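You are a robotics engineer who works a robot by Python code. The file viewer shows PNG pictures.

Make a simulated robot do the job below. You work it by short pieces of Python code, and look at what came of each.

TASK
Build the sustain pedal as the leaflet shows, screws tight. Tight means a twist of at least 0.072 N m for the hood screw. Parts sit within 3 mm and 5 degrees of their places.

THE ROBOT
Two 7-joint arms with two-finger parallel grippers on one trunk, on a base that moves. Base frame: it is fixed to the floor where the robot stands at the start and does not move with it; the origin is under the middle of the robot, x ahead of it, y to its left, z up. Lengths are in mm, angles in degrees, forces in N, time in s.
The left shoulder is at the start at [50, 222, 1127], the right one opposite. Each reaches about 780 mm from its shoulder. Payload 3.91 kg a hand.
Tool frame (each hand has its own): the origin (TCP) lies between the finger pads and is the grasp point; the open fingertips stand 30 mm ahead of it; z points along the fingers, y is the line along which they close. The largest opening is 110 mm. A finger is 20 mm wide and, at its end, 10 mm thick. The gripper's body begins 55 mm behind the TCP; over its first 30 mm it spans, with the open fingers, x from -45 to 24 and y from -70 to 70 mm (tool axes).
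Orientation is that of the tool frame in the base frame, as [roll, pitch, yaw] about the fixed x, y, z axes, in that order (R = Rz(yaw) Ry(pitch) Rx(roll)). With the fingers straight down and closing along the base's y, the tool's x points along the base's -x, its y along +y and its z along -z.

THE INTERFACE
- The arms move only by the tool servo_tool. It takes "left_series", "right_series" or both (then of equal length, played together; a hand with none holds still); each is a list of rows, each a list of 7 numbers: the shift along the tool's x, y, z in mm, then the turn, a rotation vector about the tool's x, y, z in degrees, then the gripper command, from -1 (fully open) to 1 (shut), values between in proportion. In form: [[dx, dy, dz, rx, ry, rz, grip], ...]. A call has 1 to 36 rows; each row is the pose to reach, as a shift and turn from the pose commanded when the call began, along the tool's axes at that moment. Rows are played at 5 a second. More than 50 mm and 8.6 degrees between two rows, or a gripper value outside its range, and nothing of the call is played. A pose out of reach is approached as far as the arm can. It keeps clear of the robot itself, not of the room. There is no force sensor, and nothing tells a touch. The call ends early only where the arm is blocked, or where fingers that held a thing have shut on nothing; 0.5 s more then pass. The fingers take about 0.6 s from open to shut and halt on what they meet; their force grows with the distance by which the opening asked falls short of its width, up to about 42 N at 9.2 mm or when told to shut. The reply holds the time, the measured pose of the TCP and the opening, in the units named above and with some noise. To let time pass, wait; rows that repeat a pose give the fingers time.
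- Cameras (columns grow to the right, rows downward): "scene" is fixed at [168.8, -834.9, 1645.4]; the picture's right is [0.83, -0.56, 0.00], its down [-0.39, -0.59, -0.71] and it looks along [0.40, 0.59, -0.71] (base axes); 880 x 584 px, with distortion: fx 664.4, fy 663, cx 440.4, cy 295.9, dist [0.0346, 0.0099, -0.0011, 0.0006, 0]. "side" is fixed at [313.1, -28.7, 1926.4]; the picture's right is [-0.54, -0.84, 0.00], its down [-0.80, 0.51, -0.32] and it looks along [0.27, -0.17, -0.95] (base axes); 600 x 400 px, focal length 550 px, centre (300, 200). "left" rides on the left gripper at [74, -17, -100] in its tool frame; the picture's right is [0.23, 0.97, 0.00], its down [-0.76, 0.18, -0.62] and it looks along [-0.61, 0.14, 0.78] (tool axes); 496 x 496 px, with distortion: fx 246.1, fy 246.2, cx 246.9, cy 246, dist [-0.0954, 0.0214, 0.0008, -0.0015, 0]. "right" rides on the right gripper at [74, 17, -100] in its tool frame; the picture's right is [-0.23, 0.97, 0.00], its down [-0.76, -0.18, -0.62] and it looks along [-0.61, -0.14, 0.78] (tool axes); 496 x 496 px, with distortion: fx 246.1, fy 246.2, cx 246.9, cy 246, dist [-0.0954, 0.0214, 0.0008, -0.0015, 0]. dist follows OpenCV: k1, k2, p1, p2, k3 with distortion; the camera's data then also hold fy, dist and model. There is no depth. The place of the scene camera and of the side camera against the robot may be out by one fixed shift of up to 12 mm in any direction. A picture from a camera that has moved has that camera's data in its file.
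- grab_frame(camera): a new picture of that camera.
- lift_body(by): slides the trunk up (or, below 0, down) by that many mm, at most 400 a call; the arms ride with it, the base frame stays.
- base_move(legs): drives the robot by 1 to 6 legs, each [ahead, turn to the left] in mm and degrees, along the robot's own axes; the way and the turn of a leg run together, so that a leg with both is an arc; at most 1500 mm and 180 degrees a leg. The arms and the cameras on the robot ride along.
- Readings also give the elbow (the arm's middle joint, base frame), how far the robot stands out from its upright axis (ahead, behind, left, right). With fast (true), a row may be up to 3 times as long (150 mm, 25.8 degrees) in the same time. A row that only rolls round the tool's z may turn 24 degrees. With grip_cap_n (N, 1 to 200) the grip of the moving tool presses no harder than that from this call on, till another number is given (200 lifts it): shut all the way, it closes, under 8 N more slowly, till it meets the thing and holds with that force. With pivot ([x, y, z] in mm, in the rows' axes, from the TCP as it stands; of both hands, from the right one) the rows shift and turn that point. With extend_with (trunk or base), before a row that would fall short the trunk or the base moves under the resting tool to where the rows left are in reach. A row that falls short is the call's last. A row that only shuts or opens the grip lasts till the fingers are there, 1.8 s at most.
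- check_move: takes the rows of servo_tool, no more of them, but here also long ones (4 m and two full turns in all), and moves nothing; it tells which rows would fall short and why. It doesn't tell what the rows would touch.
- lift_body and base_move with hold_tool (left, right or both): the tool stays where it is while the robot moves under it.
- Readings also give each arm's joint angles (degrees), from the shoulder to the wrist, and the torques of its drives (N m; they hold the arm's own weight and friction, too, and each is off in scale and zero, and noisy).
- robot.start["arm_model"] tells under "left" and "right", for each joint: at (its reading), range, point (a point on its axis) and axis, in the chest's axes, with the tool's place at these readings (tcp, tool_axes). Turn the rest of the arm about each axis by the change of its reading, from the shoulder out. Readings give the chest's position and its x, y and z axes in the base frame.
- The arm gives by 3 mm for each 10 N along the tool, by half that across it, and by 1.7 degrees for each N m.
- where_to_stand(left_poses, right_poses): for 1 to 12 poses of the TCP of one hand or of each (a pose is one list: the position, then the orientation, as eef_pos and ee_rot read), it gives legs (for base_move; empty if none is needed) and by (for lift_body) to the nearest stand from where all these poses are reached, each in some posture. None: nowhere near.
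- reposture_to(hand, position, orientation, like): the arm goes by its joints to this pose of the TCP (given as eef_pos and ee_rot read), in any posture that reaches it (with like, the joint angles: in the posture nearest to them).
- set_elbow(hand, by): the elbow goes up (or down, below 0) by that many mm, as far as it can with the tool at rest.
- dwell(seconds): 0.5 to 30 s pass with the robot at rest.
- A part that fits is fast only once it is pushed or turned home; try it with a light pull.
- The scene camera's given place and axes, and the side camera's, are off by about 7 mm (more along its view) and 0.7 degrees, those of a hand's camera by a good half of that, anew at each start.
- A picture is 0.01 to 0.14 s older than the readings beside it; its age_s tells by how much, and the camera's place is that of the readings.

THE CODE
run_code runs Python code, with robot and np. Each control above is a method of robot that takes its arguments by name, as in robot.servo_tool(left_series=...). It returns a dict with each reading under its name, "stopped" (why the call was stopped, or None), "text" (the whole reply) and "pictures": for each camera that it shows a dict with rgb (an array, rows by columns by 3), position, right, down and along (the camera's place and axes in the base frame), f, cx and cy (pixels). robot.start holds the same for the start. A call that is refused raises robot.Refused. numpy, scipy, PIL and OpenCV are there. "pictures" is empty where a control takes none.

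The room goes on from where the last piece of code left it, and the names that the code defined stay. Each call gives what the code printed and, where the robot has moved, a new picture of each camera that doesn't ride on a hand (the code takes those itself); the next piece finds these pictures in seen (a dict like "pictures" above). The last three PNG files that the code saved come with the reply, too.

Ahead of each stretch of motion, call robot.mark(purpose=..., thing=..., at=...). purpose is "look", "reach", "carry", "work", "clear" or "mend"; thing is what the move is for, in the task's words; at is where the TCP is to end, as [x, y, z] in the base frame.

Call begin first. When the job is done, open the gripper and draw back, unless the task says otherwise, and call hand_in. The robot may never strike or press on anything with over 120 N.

Request:
begin()

```text
The code runs in /workdir/runs/start0.
t: 0.0
left_eef_pos: [334.2, -66.3, 1231.1]
left_ee_rot: [180.0, 0.1, -180.0]
left_width: 110.1
left_joint angles: [122.0, -2.8, -69.9, 70.9, 117.1, -115.2, 85.6]
left_joint torques: [15.55, 2.14, 3.19, -1.19, -0.18, -0.01, -0.03]
left_elbow: [297.6, 188.9, 1290.6]
right_eef_pos: [281.7, -323.0, 1202.2]
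right_ee_rot: [179.9, 0.0, -179.9]
right_width: 110.0
right_joint angles: [2.9, 120.3, 34.4, 110.8, -45.9, 108.4, -143.0]
right_joint torques: [3.66, 7.37, 3.18, -4.11, 0.07, -0.02, -0.03]
right_elbow: [57.9, -470.1, 1290.5]
trunk travel left (down, up): [-369.0, 113.0]
robot x, y, heading: [2.3, 4.3, 0.0]
stands out: [380.0, 293.0, 293.0, 547.0]
chest position: [0.6, -0.2, 1127.2]
chest axes: [[1.0, 0.0, 0.0], [0.0, 1.0, 0.0], [0.0, 0.0, 1.0]]
at 0 s; pictures: scene, side
```

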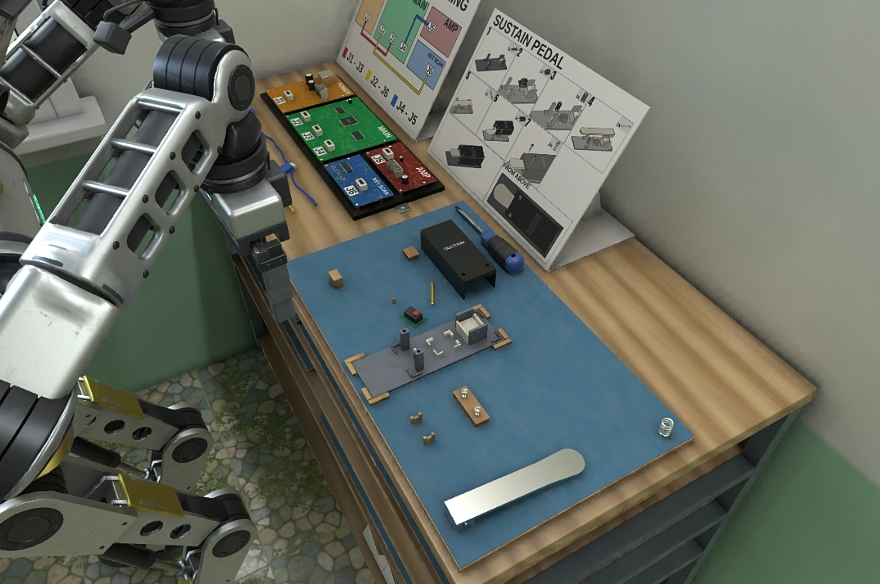

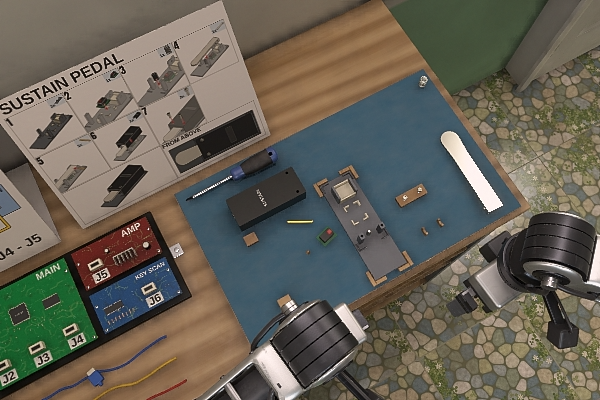

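```python
from PIL import Image
import cv2, json
print(robot.start.keys())
print(robot.start['arm_model'])
def sv(rgb,name,box=None,s=1):
    im=Image.fromarray(rgb)
    if box: im=im.crop(box)
    if s!=1: im=im.resize((int(im.width*s),int(im.height*s)),Image.LANCZOS)
    im.save(name)
P0=robot.start['pictures']
for k,v in P0.items(): print(k,{a:b for a,b in v.items() if a!='rgb'})
sv(P0['scene']['rgb'],'a.png',(420,0,660,270),4.5)
sv(P0['side']['rgb'],'b.png',(0,0,280,230),4.5)
l=robot.grab_frame(camera='left'); r=robot.grab_frame(camera='right')
print(l.keys(), {a:b for a,b in l['pictures']['left'].items() if a!='rgb'})
sv(np.hstack([l['pictures']['left']['rgb'],r['pictures']['right']['rgb']]),'c.png',s=1.5)
```

```text
dict_keys(['stopped', 'text', 't', 'left_eef_pos', 'left_ee_rot', 'left_width', 'left_joint angles', 'left_joint torques', 'left_elbow', 'right_eef_pos', 'right_ee_rot', 'right_width', 'right_joint angles', 'right_joint torques', 'right_elbow', 'trunk travel left (down, up)', 'robot x, y, heading', 'stands out', 'chest position', 'chest axes', 'pictures', 'arm_model'])
{'left': {'at': [121.95, -2.8, -69.92, 70.91, 117.09, -115.17, 85.64], 'range': [[-66.0, 170.0], [-23.0, 147.0], [-147.0, 147.0], [2.0, 144.0], [-164.0, 164.0], [-115.0, 115.0], [-172.0, 172.0]], 'point': [[50.0, 157.8, 0.0], [50.0, 222.2, 0.0], [125.7, 217.9, 47.2], [297.8, 188.9, 162.6], [321.6, 111.0, 210.1], [335.0, -65.8, 293.3], [335.0, -65.8, 238.3]], 'axis': [[0.0, -1.0, 0.0], [-0.5292, 0.0, 0.8485], [-0.8475, 0.0489, -0.5286], [0.4828, -0.3429, -0.8058], [-0.0687, 0.9025, -0.4252], [-0.9971, -0.0759, 0.0], [0.0, -0.0001, 1.0]], 'slides': [False, False, False, False, False, False, False], 'tcp': [335.0, -65.8, 103.3], 'tool_axes': [[-1.0, 0.0001, 0.0], [0.0001, 1.0, 0.0001], [0.0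, 0.0001, -1.0]]}, 'right': {'at': [2.89, 120.33, 34.4, 110.76, -45.95, 108.39, -142.96], 'range': [[-66.0, 170.0], [-23.0, 147.0], [-147.0, 147.0], [2.0, 144.0], [-164.0, 164.0], [-115.0, 115.0], [-172.0, 172.0]], 'point': [[50.0, -157.8, 0.0], [50.0, -222.2, 0.0], [47.7, -299.3, 45.0], [58.4, -473.4, 160.7], [133.3, -434.7, 202.9], [281.5, -322.6, 264.7], [281.5, -322.5, 209.7]], 'axis': [[0.0, -1.0, 0.0], [-0.9987, 0.0, -0.0505], [-0.0255, -0.8631, 0.5043], [-0.6002, 0.4167, 0.6828], [0.7566, 0.5727, 0.3156], [-0.6039, 0.7971, 0.0012], [-0.0006, 0.001, -1.0]], 'slides': [False, False, False, False, False, False, False], 'tcp': [281.4, -322.4, 74.7], 'tool_axes': [[-1.0, -0.0018, 0.0006], [-0.0018, 1.0, 0.001], [-0.0006, 0.001, -1.0]]}}
scene {'position': array([ 168.8, -834.9, 1645.4]), 'right': array([ 0.8296, -0.5583,  0.    ]), 'down': array([-0.3943, -0.5859, -0.708 ]), 'along': array([ 0.3953,  0.5874, -0.7062]), 'f': 664.4, 'cx': 440.4, 'cy': 295.9, 'fy': 663.0, 'dist': array([ 0.0346,  0.0099, -0.0011,  0.0006,  0.    ]), 'model': 'radial', 'age_s': 0.094}
right {'position': array([ 208.1, -305.4, 1301.2]), 'right': array([ 0.2254,  0.9743, -0.0011]), 'down': array([ 0.7615, -0.1755,  0.624 ]), 'along': array([ 0.6077, -0.1415, -0.7815]), 'f': 246.1, 'cx': 246.9, 'cy': 246.0, 'fy': 246.2, 'dist': array([-0.0954,  0.0214,  0.0008, -0.0015,  0.    ]), 'model': 'radial', 'age_s': 0.045}
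left {'position': array([ 259.7,  -82.8, 1329.9]), 'right': array([-2.275e-01,  9.738e-01,  1.000e-04]), 'down': array([0.7604, 0.1777, 0.6246]), 'along': array([ 0.6082,  0.1422, -0.781 ]), 'f': 246.1, 'cx': 246.9, 'cy': 246.0, 'fy': 246.2, 'dist': array([-0.0954,  0.0214,  0.0008, -0.0015,  0.    ]), 'model': 'radial', 'age_s': 0.029}
side {'position': array([ 313.1,  -28.7, 1926.4]), 'right': array([-0.5368, -0.8437,  0.    ]), 'down': array([-0.7992,  0.5085, -0.3205]), 'along': array([ 0.2704, -0.172 , -0.9473]), 'f': 549.5, 'cx': 300.0, 'cy': 200.0, 'age_s': 0.059}
dict_keys(['stopped', 'text', 'taken', 'pictures']) {'position': array([ 259.7,  -82.8, 1329.9]), 'right': array([-2.275e-01,  9.738e-01,  1.000e-04]), 'down': array([0.7604, 0.1777, 0.6246]), 'along': array([ 0.6082,  0.1422, -0.781 ]), 'f': 246.1, 'cx': 246.9, 'cy': 246.0, 'fy': 246.2, 'dist': array([-0.0954,  0.0214,  0.0008, -0.0015,  0.    ]), 'model': 'radial', 'age_s': 0.029}
at 0 s; pictures: a.png, b.png, c.png
```

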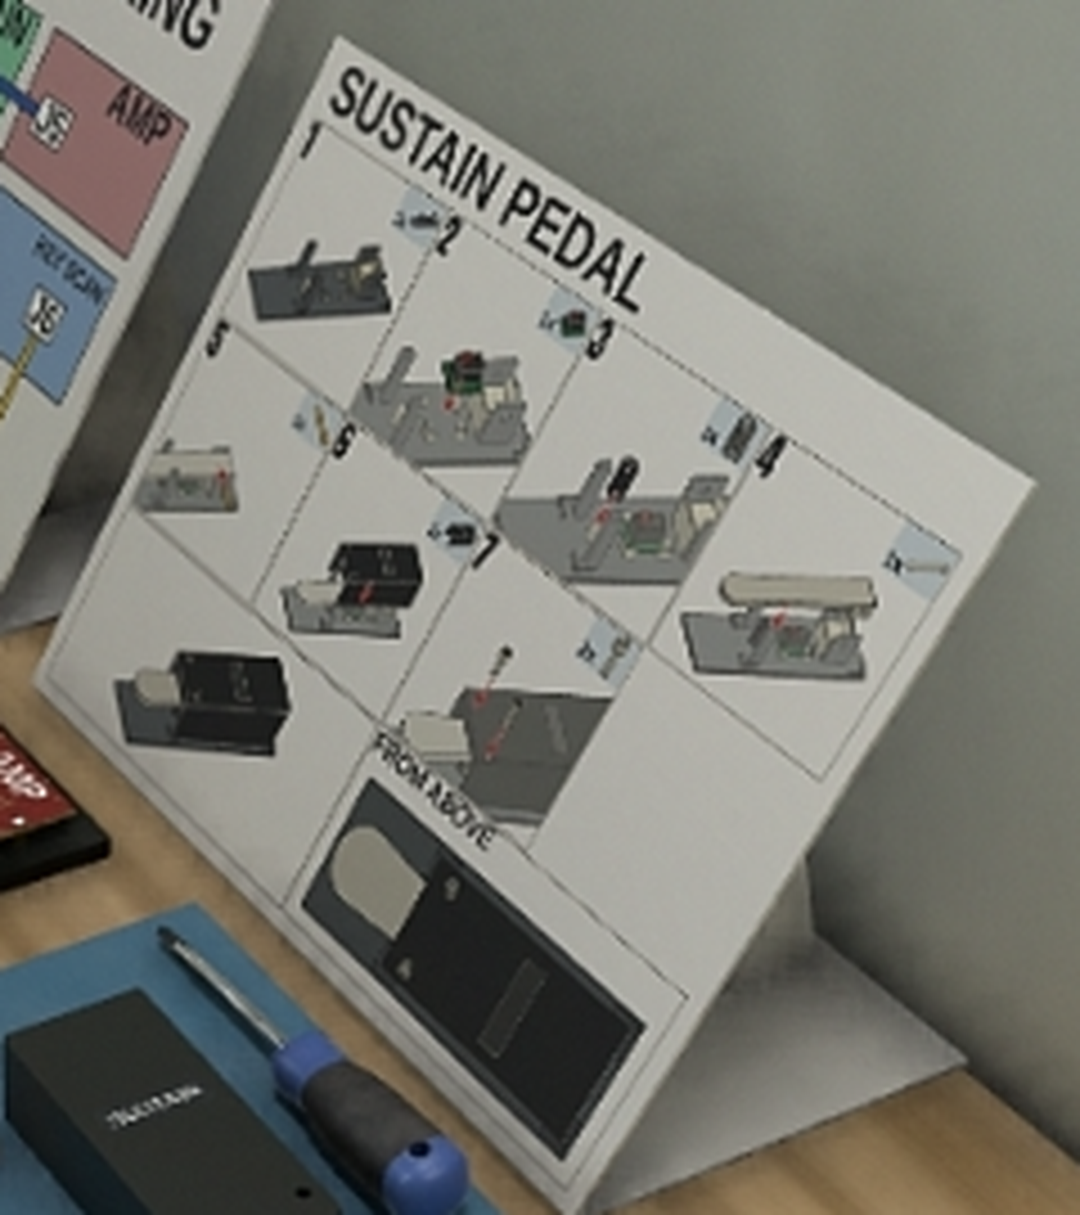

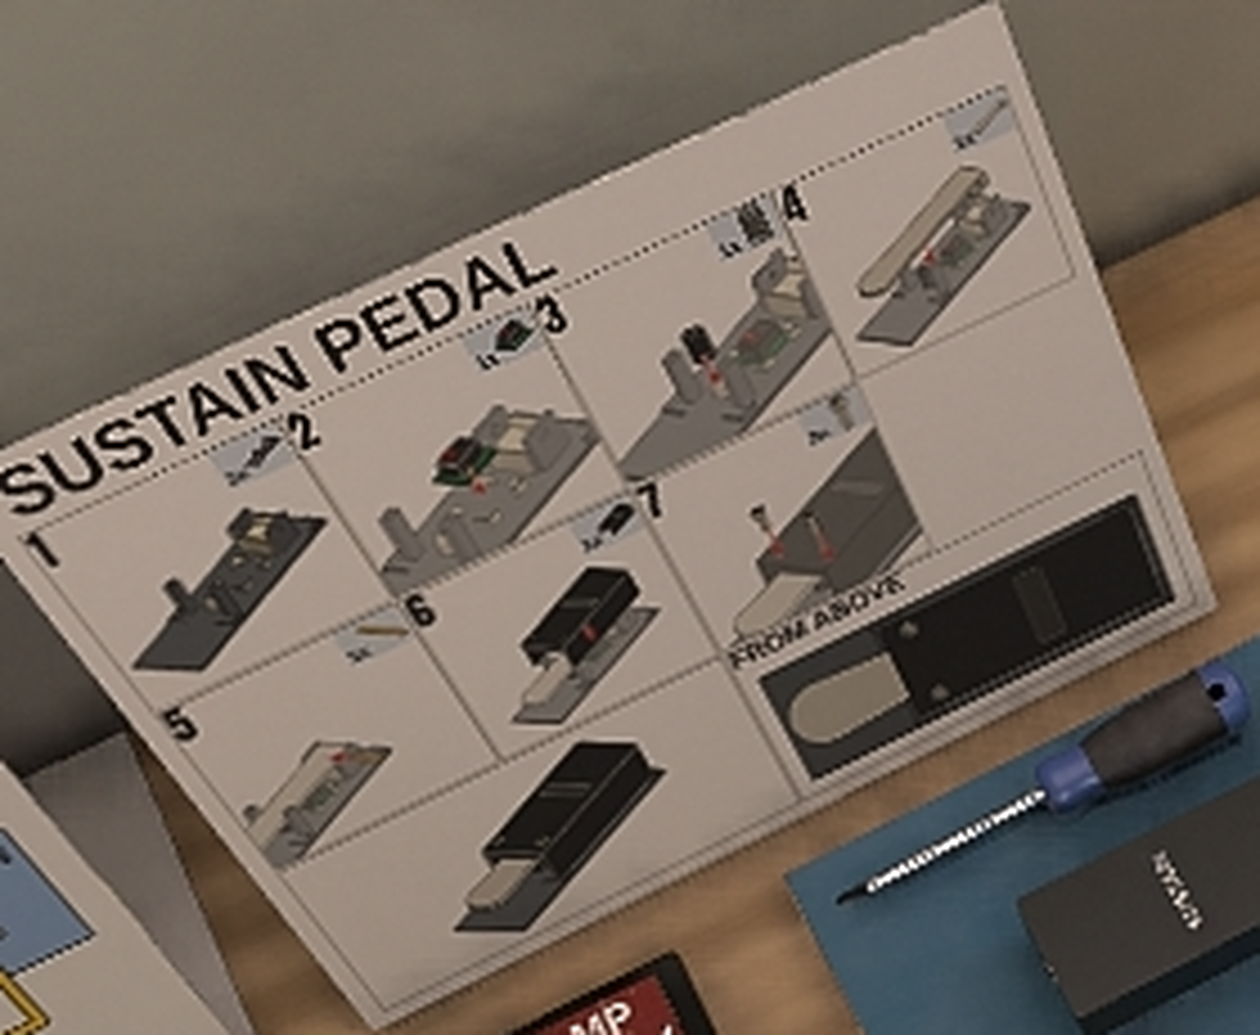

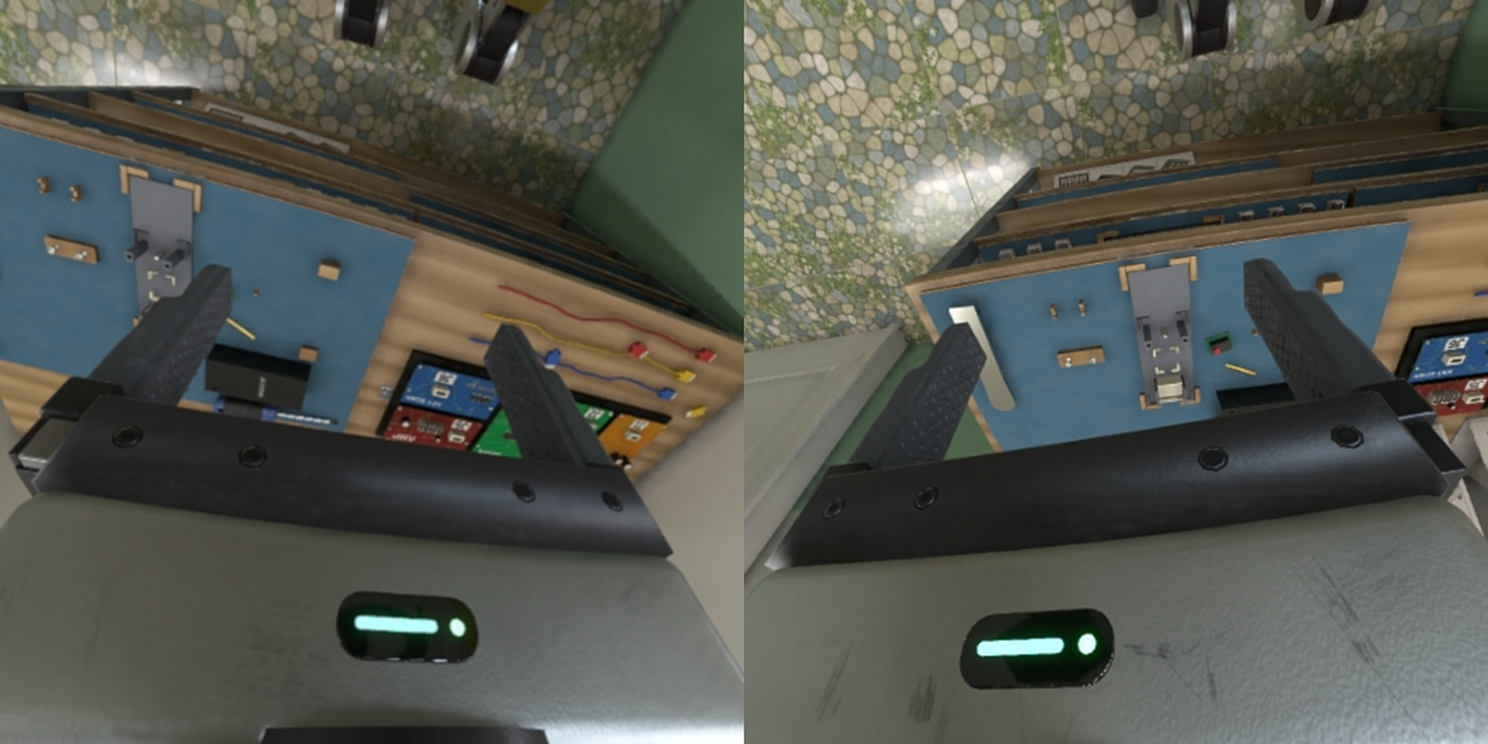

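```python
def grab(cam,n=6):
    ps=[robot.grab_frame(camera=cam)['pictures'][cam] for _ in range(n)]
    p=dict(ps[-1]); p['rgb']=np.clip(np.mean([q['rgb'].astype(float) for q in ps],0)+.5,0,255).astype(np.uint8)
    for k in ('position','right','down','along'):
        p[k]=np.mean([q[k] for q in ps],0)
    return p
S0=grab('scene',12); D0=grab('side',12); L0=grab('left',8); R0=grab('right',8)
sv(S0['rgb'],'a.png',(320,190,540,370),6)
sv(S0['rgb'],'b.png',(330,300,530,460),6.5)
sv(D0['rgb'],'c.png',(270,150,460,300),7)
```

```text
at 0 s; pictures: a.png, b.png, c.png
```

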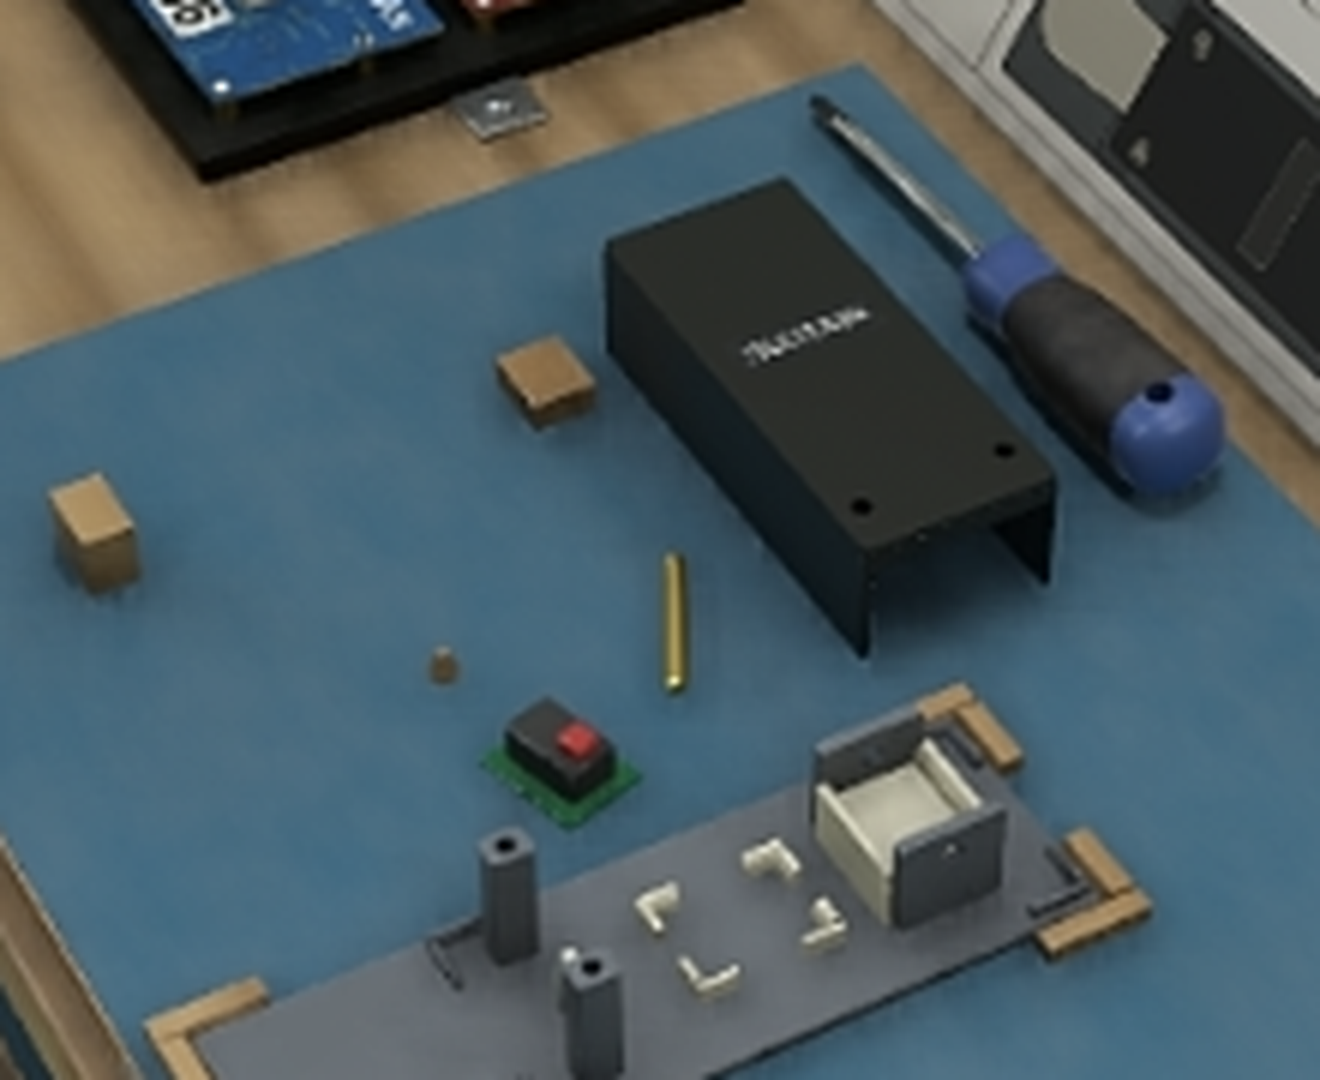

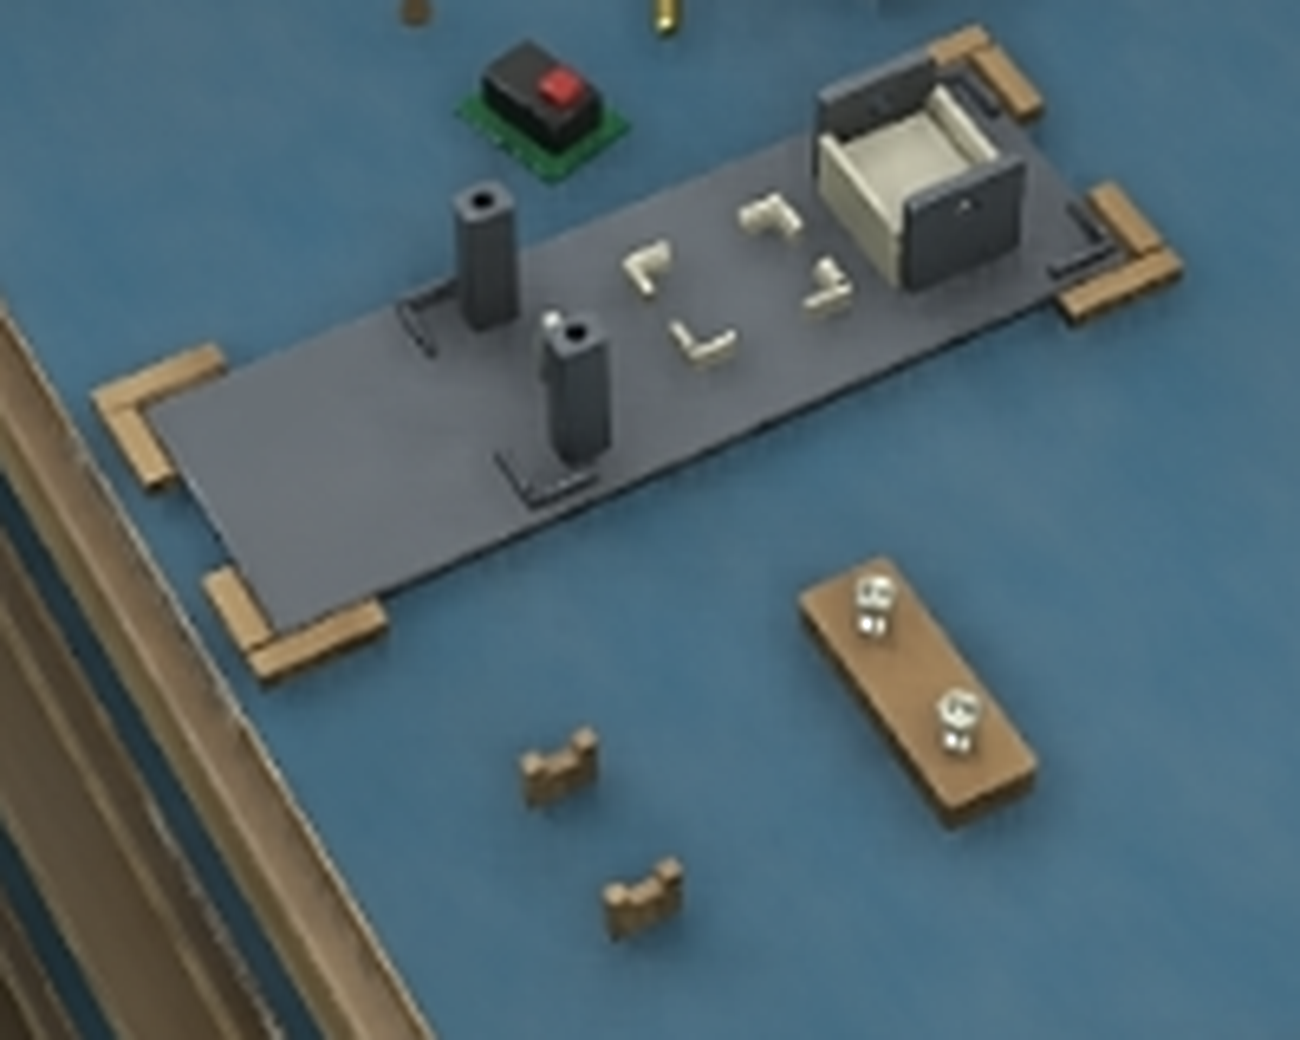

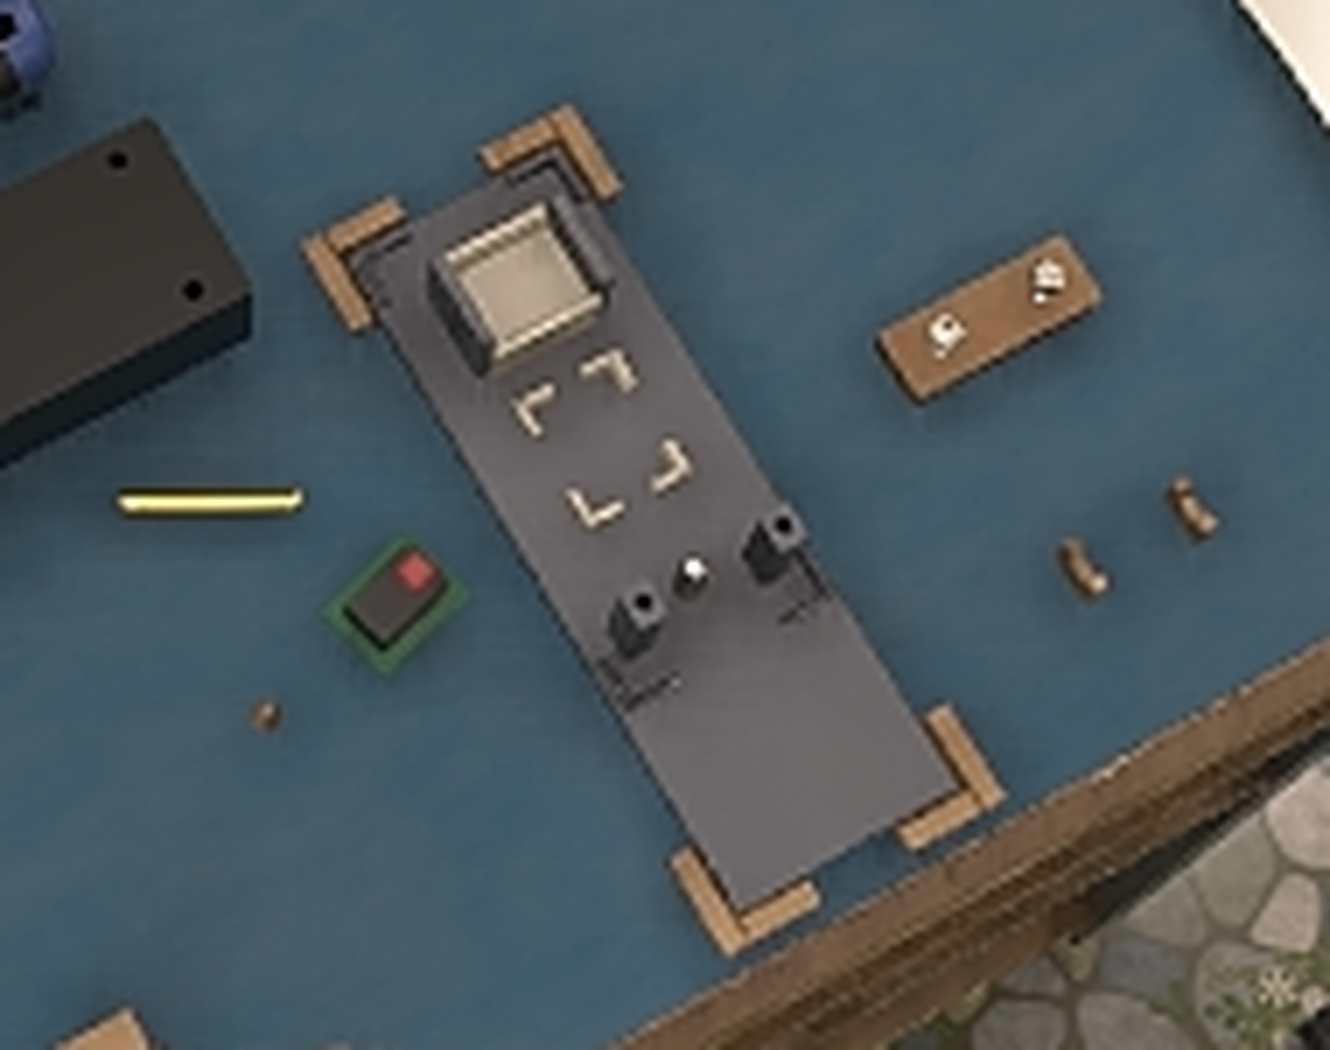

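```python
sv(S0['rgb'],'a.png',(430,400,700,550),5)
sv(D0['rgb'],'b.png',(400,60,540,230),7)
# rectify leaflet from scene
src=np.float32([[495,9],[650,107],[549,270],[428,151]]); dst=np.float32([[0,0],[1500,0],[1500,1100],[0,1100]])
H=cv2.getPerspectiveTransform(src,dst)
sv(cv2.warpPerspective(S0['rgb'],H,(1500,1100),flags=cv2.INTER_LANCZOS4),'c.png')
```

```text
at 0 s; pictures: a.png, b.png, c.png
```

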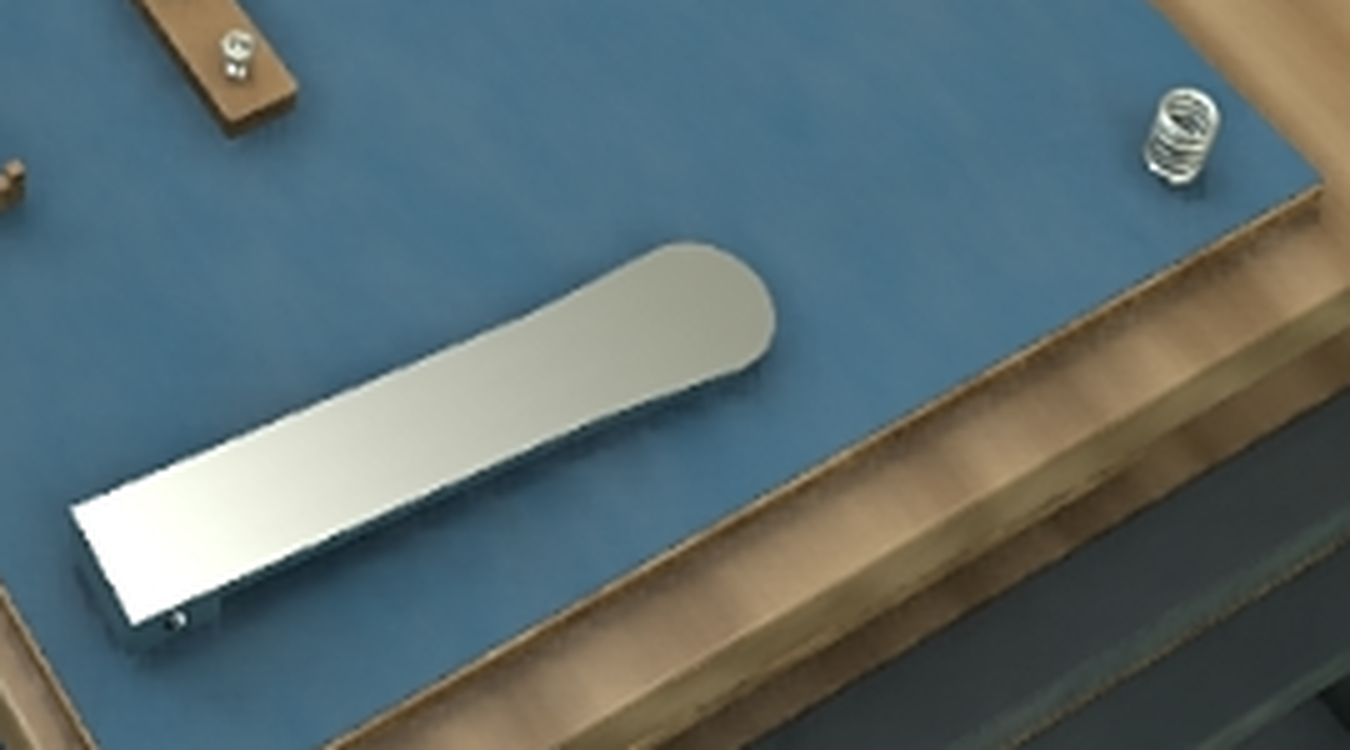

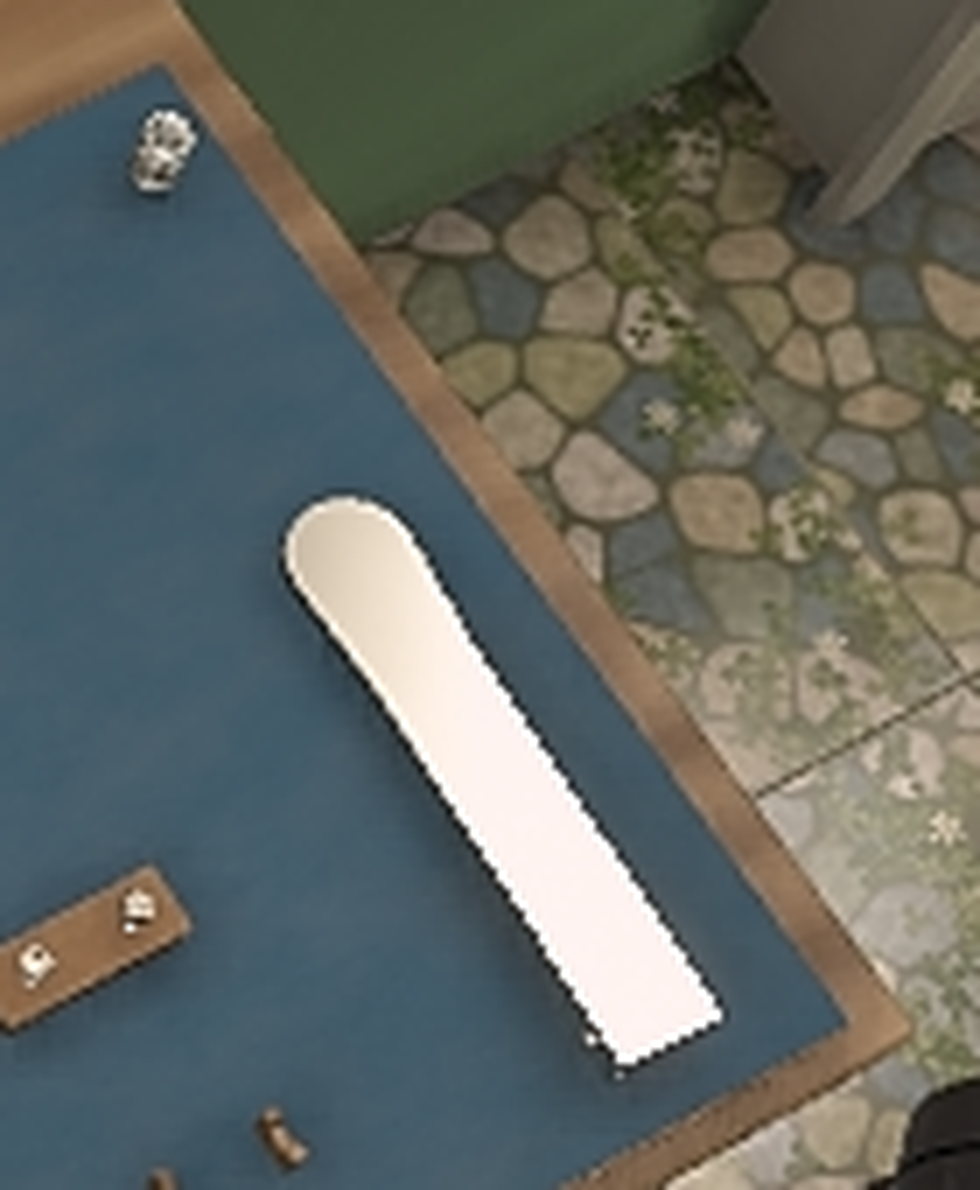

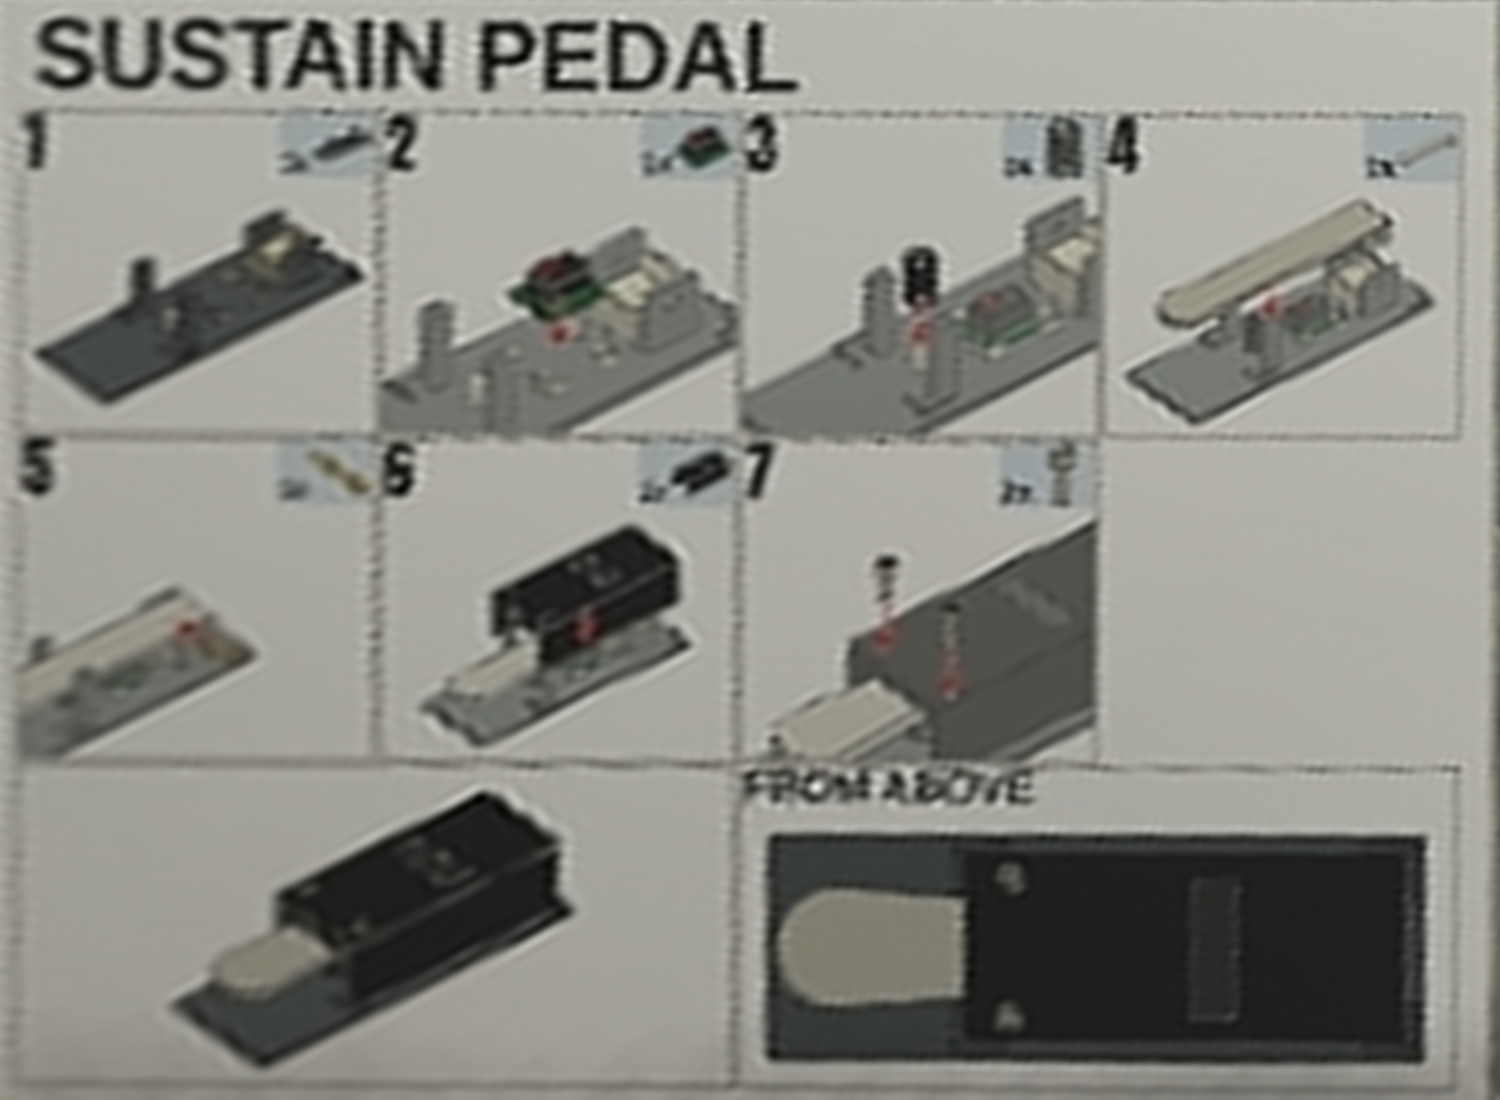

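```python
from scipy.spatial.transform import Rotation as Rot, Slerp
from scipy.optimize import least_squares
np.set_printoptions(precision=2,suppress=True,linewidth=160)
def KD(p):
    K=np.array([[p['f'],0,p['cx']],[0,p.get('fy',p['f']),p['cy']],[0,0,1.]])
    return K,np.array(p.get('dist',np.zeros(5)),float)
def RC(p):
    M=np.array([p['right'],p['down'],p['along']],float)
    U,_,V=np.linalg.svd(M); return U@V
def proj(p,X):
    X=np.atleast_2d(np.array(X,float)); K,d=KD(p)
    c=(X-p['position'])@RC(p).T
    x=c[:,0]/c[:,2]; y=c[:,1]/c[:,2]; r2=x*x+y*y
    k=1+d[0]*r2+d[1]*r2**2+d[4]*r2**3
    xd=x*k+2*d[2]*x*y+d[3]*(r2+2*x*x); yd=y*k+d[2]*(r2+2*y*y)+2*d[3]*x*y
    return np.c_[K[0,0]*xd+K[0,2],K[1,1]*yd+K[1,2]]
def ray(p,uv):
    K,d=KD(p)
    n=cv2.undistortPointsIter(np.array(uv,float).reshape(1,1,2),K,d,None,None,(cv2.TERM_CRITERIA_COUNT|cv2.TERM_CRITERIA_EPS,50,1e-9)).ravel()
    v=RC(p).T@np.array([n[0],n[1],1.]); return v/np.linalg.norm(v)
def onz(p,uv,z):
    v=ray(p,uv); return p['position']+v*(z-p['position'][2])/v[2]
def tri(*obs):
    A=np.zeros((3,3)); b=np.zeros(3)
    for p,uv in obs:
        v=ray(p,uv); M=np.eye(3)-np.outer(v,v); A+=M; b+=M@p['position']
    X=np.linalg.solve(A,b)
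    return X,[np.round(proj(p,X)[0]-uv,1) for p,uv in obs]
def un(box,s,x,y): return np.array([box[0]+(x+.5)/s-.5,box[1]+(y+.5)/s-.5])
sb=lambda x,y: un((330,300),6.5,x,y); dc=lambda x,y: un((270,150),7,x,y); sa=lambda x,y: un((320,190),6,x,y)
for n,a,b in [('postL',sb(484,200),dc(644,602)),('postR',sb(576,333),dc(784,525)),('red',sb(562,84),dc(417,570)),('hoodh1',sa(861,506),dc(193,290)),('hoodh2',sa(1004,450),dc(118,160)),('scr1',sb(875,592),dc(946,328)),('scr2',sb(960,706),dc(1048,274)),('jigFL',sb(94,397),dc(732,953)),('jigBR',sb(1182,260),dc(569,104)),('baseFL',sb(146,410),dc(742,912)),('baseFR',sb(277,630),dc(957,790))]:
    print(n,*tri((S0,a),(D0,b)))
sv(D0['rgb'],'a.png',(70,35,200,145),10)
sv(R0['rgb'],'b.png',(110,130,440,310),4.5)
sv(L0['rgb'],'c.png',(0,90,290,300),5)
```

```text
postL [ 480.46 -270.19  931.71] [array([-2.9,  1.2]), array([-0.7, -2.3])]
postR [ 477.34 -314.05  931.37] [array([-2.6,  1.1]), array([-0.6, -2. ])]
red [ 525.99 -228.99  906.33] [array([-3. ,  1.2]), array([-0.7, -2.5])]
hoodh1 [ 621.89 -217.09  927.78] [array([-3.1,  1.4]), array([-0.7, -2.7])]
hoodh2 [ 666.08 -220.32  927.43] [array([-3.2,  1.5]), array([-0.6, -2.8])]
scr1 [ 502.86 -392.23  907.05] [array([-2. ,  0.9]), array([-0.4, -1.4])]
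scr2 [ 500.44 -425.92  907.2 ] [array([-2. ,  0.9]), array([-0.4, -1.4])]
jigFL [ 393.16 -243.29  895.55] [array([-2.9,  1.1]), array([-0.8, -2.2])]
jigBR [ 621.29 -346.03  893.44] [array([-2.7,  1.3]), array([-0.5, -2.1])]
baseFL [ 401.11 -252.24  894.47] [array([-3. ,  1.1]), array([-0.9, -2.3])]
baseFR [ 396.3  -320.95  893.83] [array([-2.6,  1. ]), array([-0.7, -1.9])]
at 0 s; pictures: a.png, b.png, c.png
```

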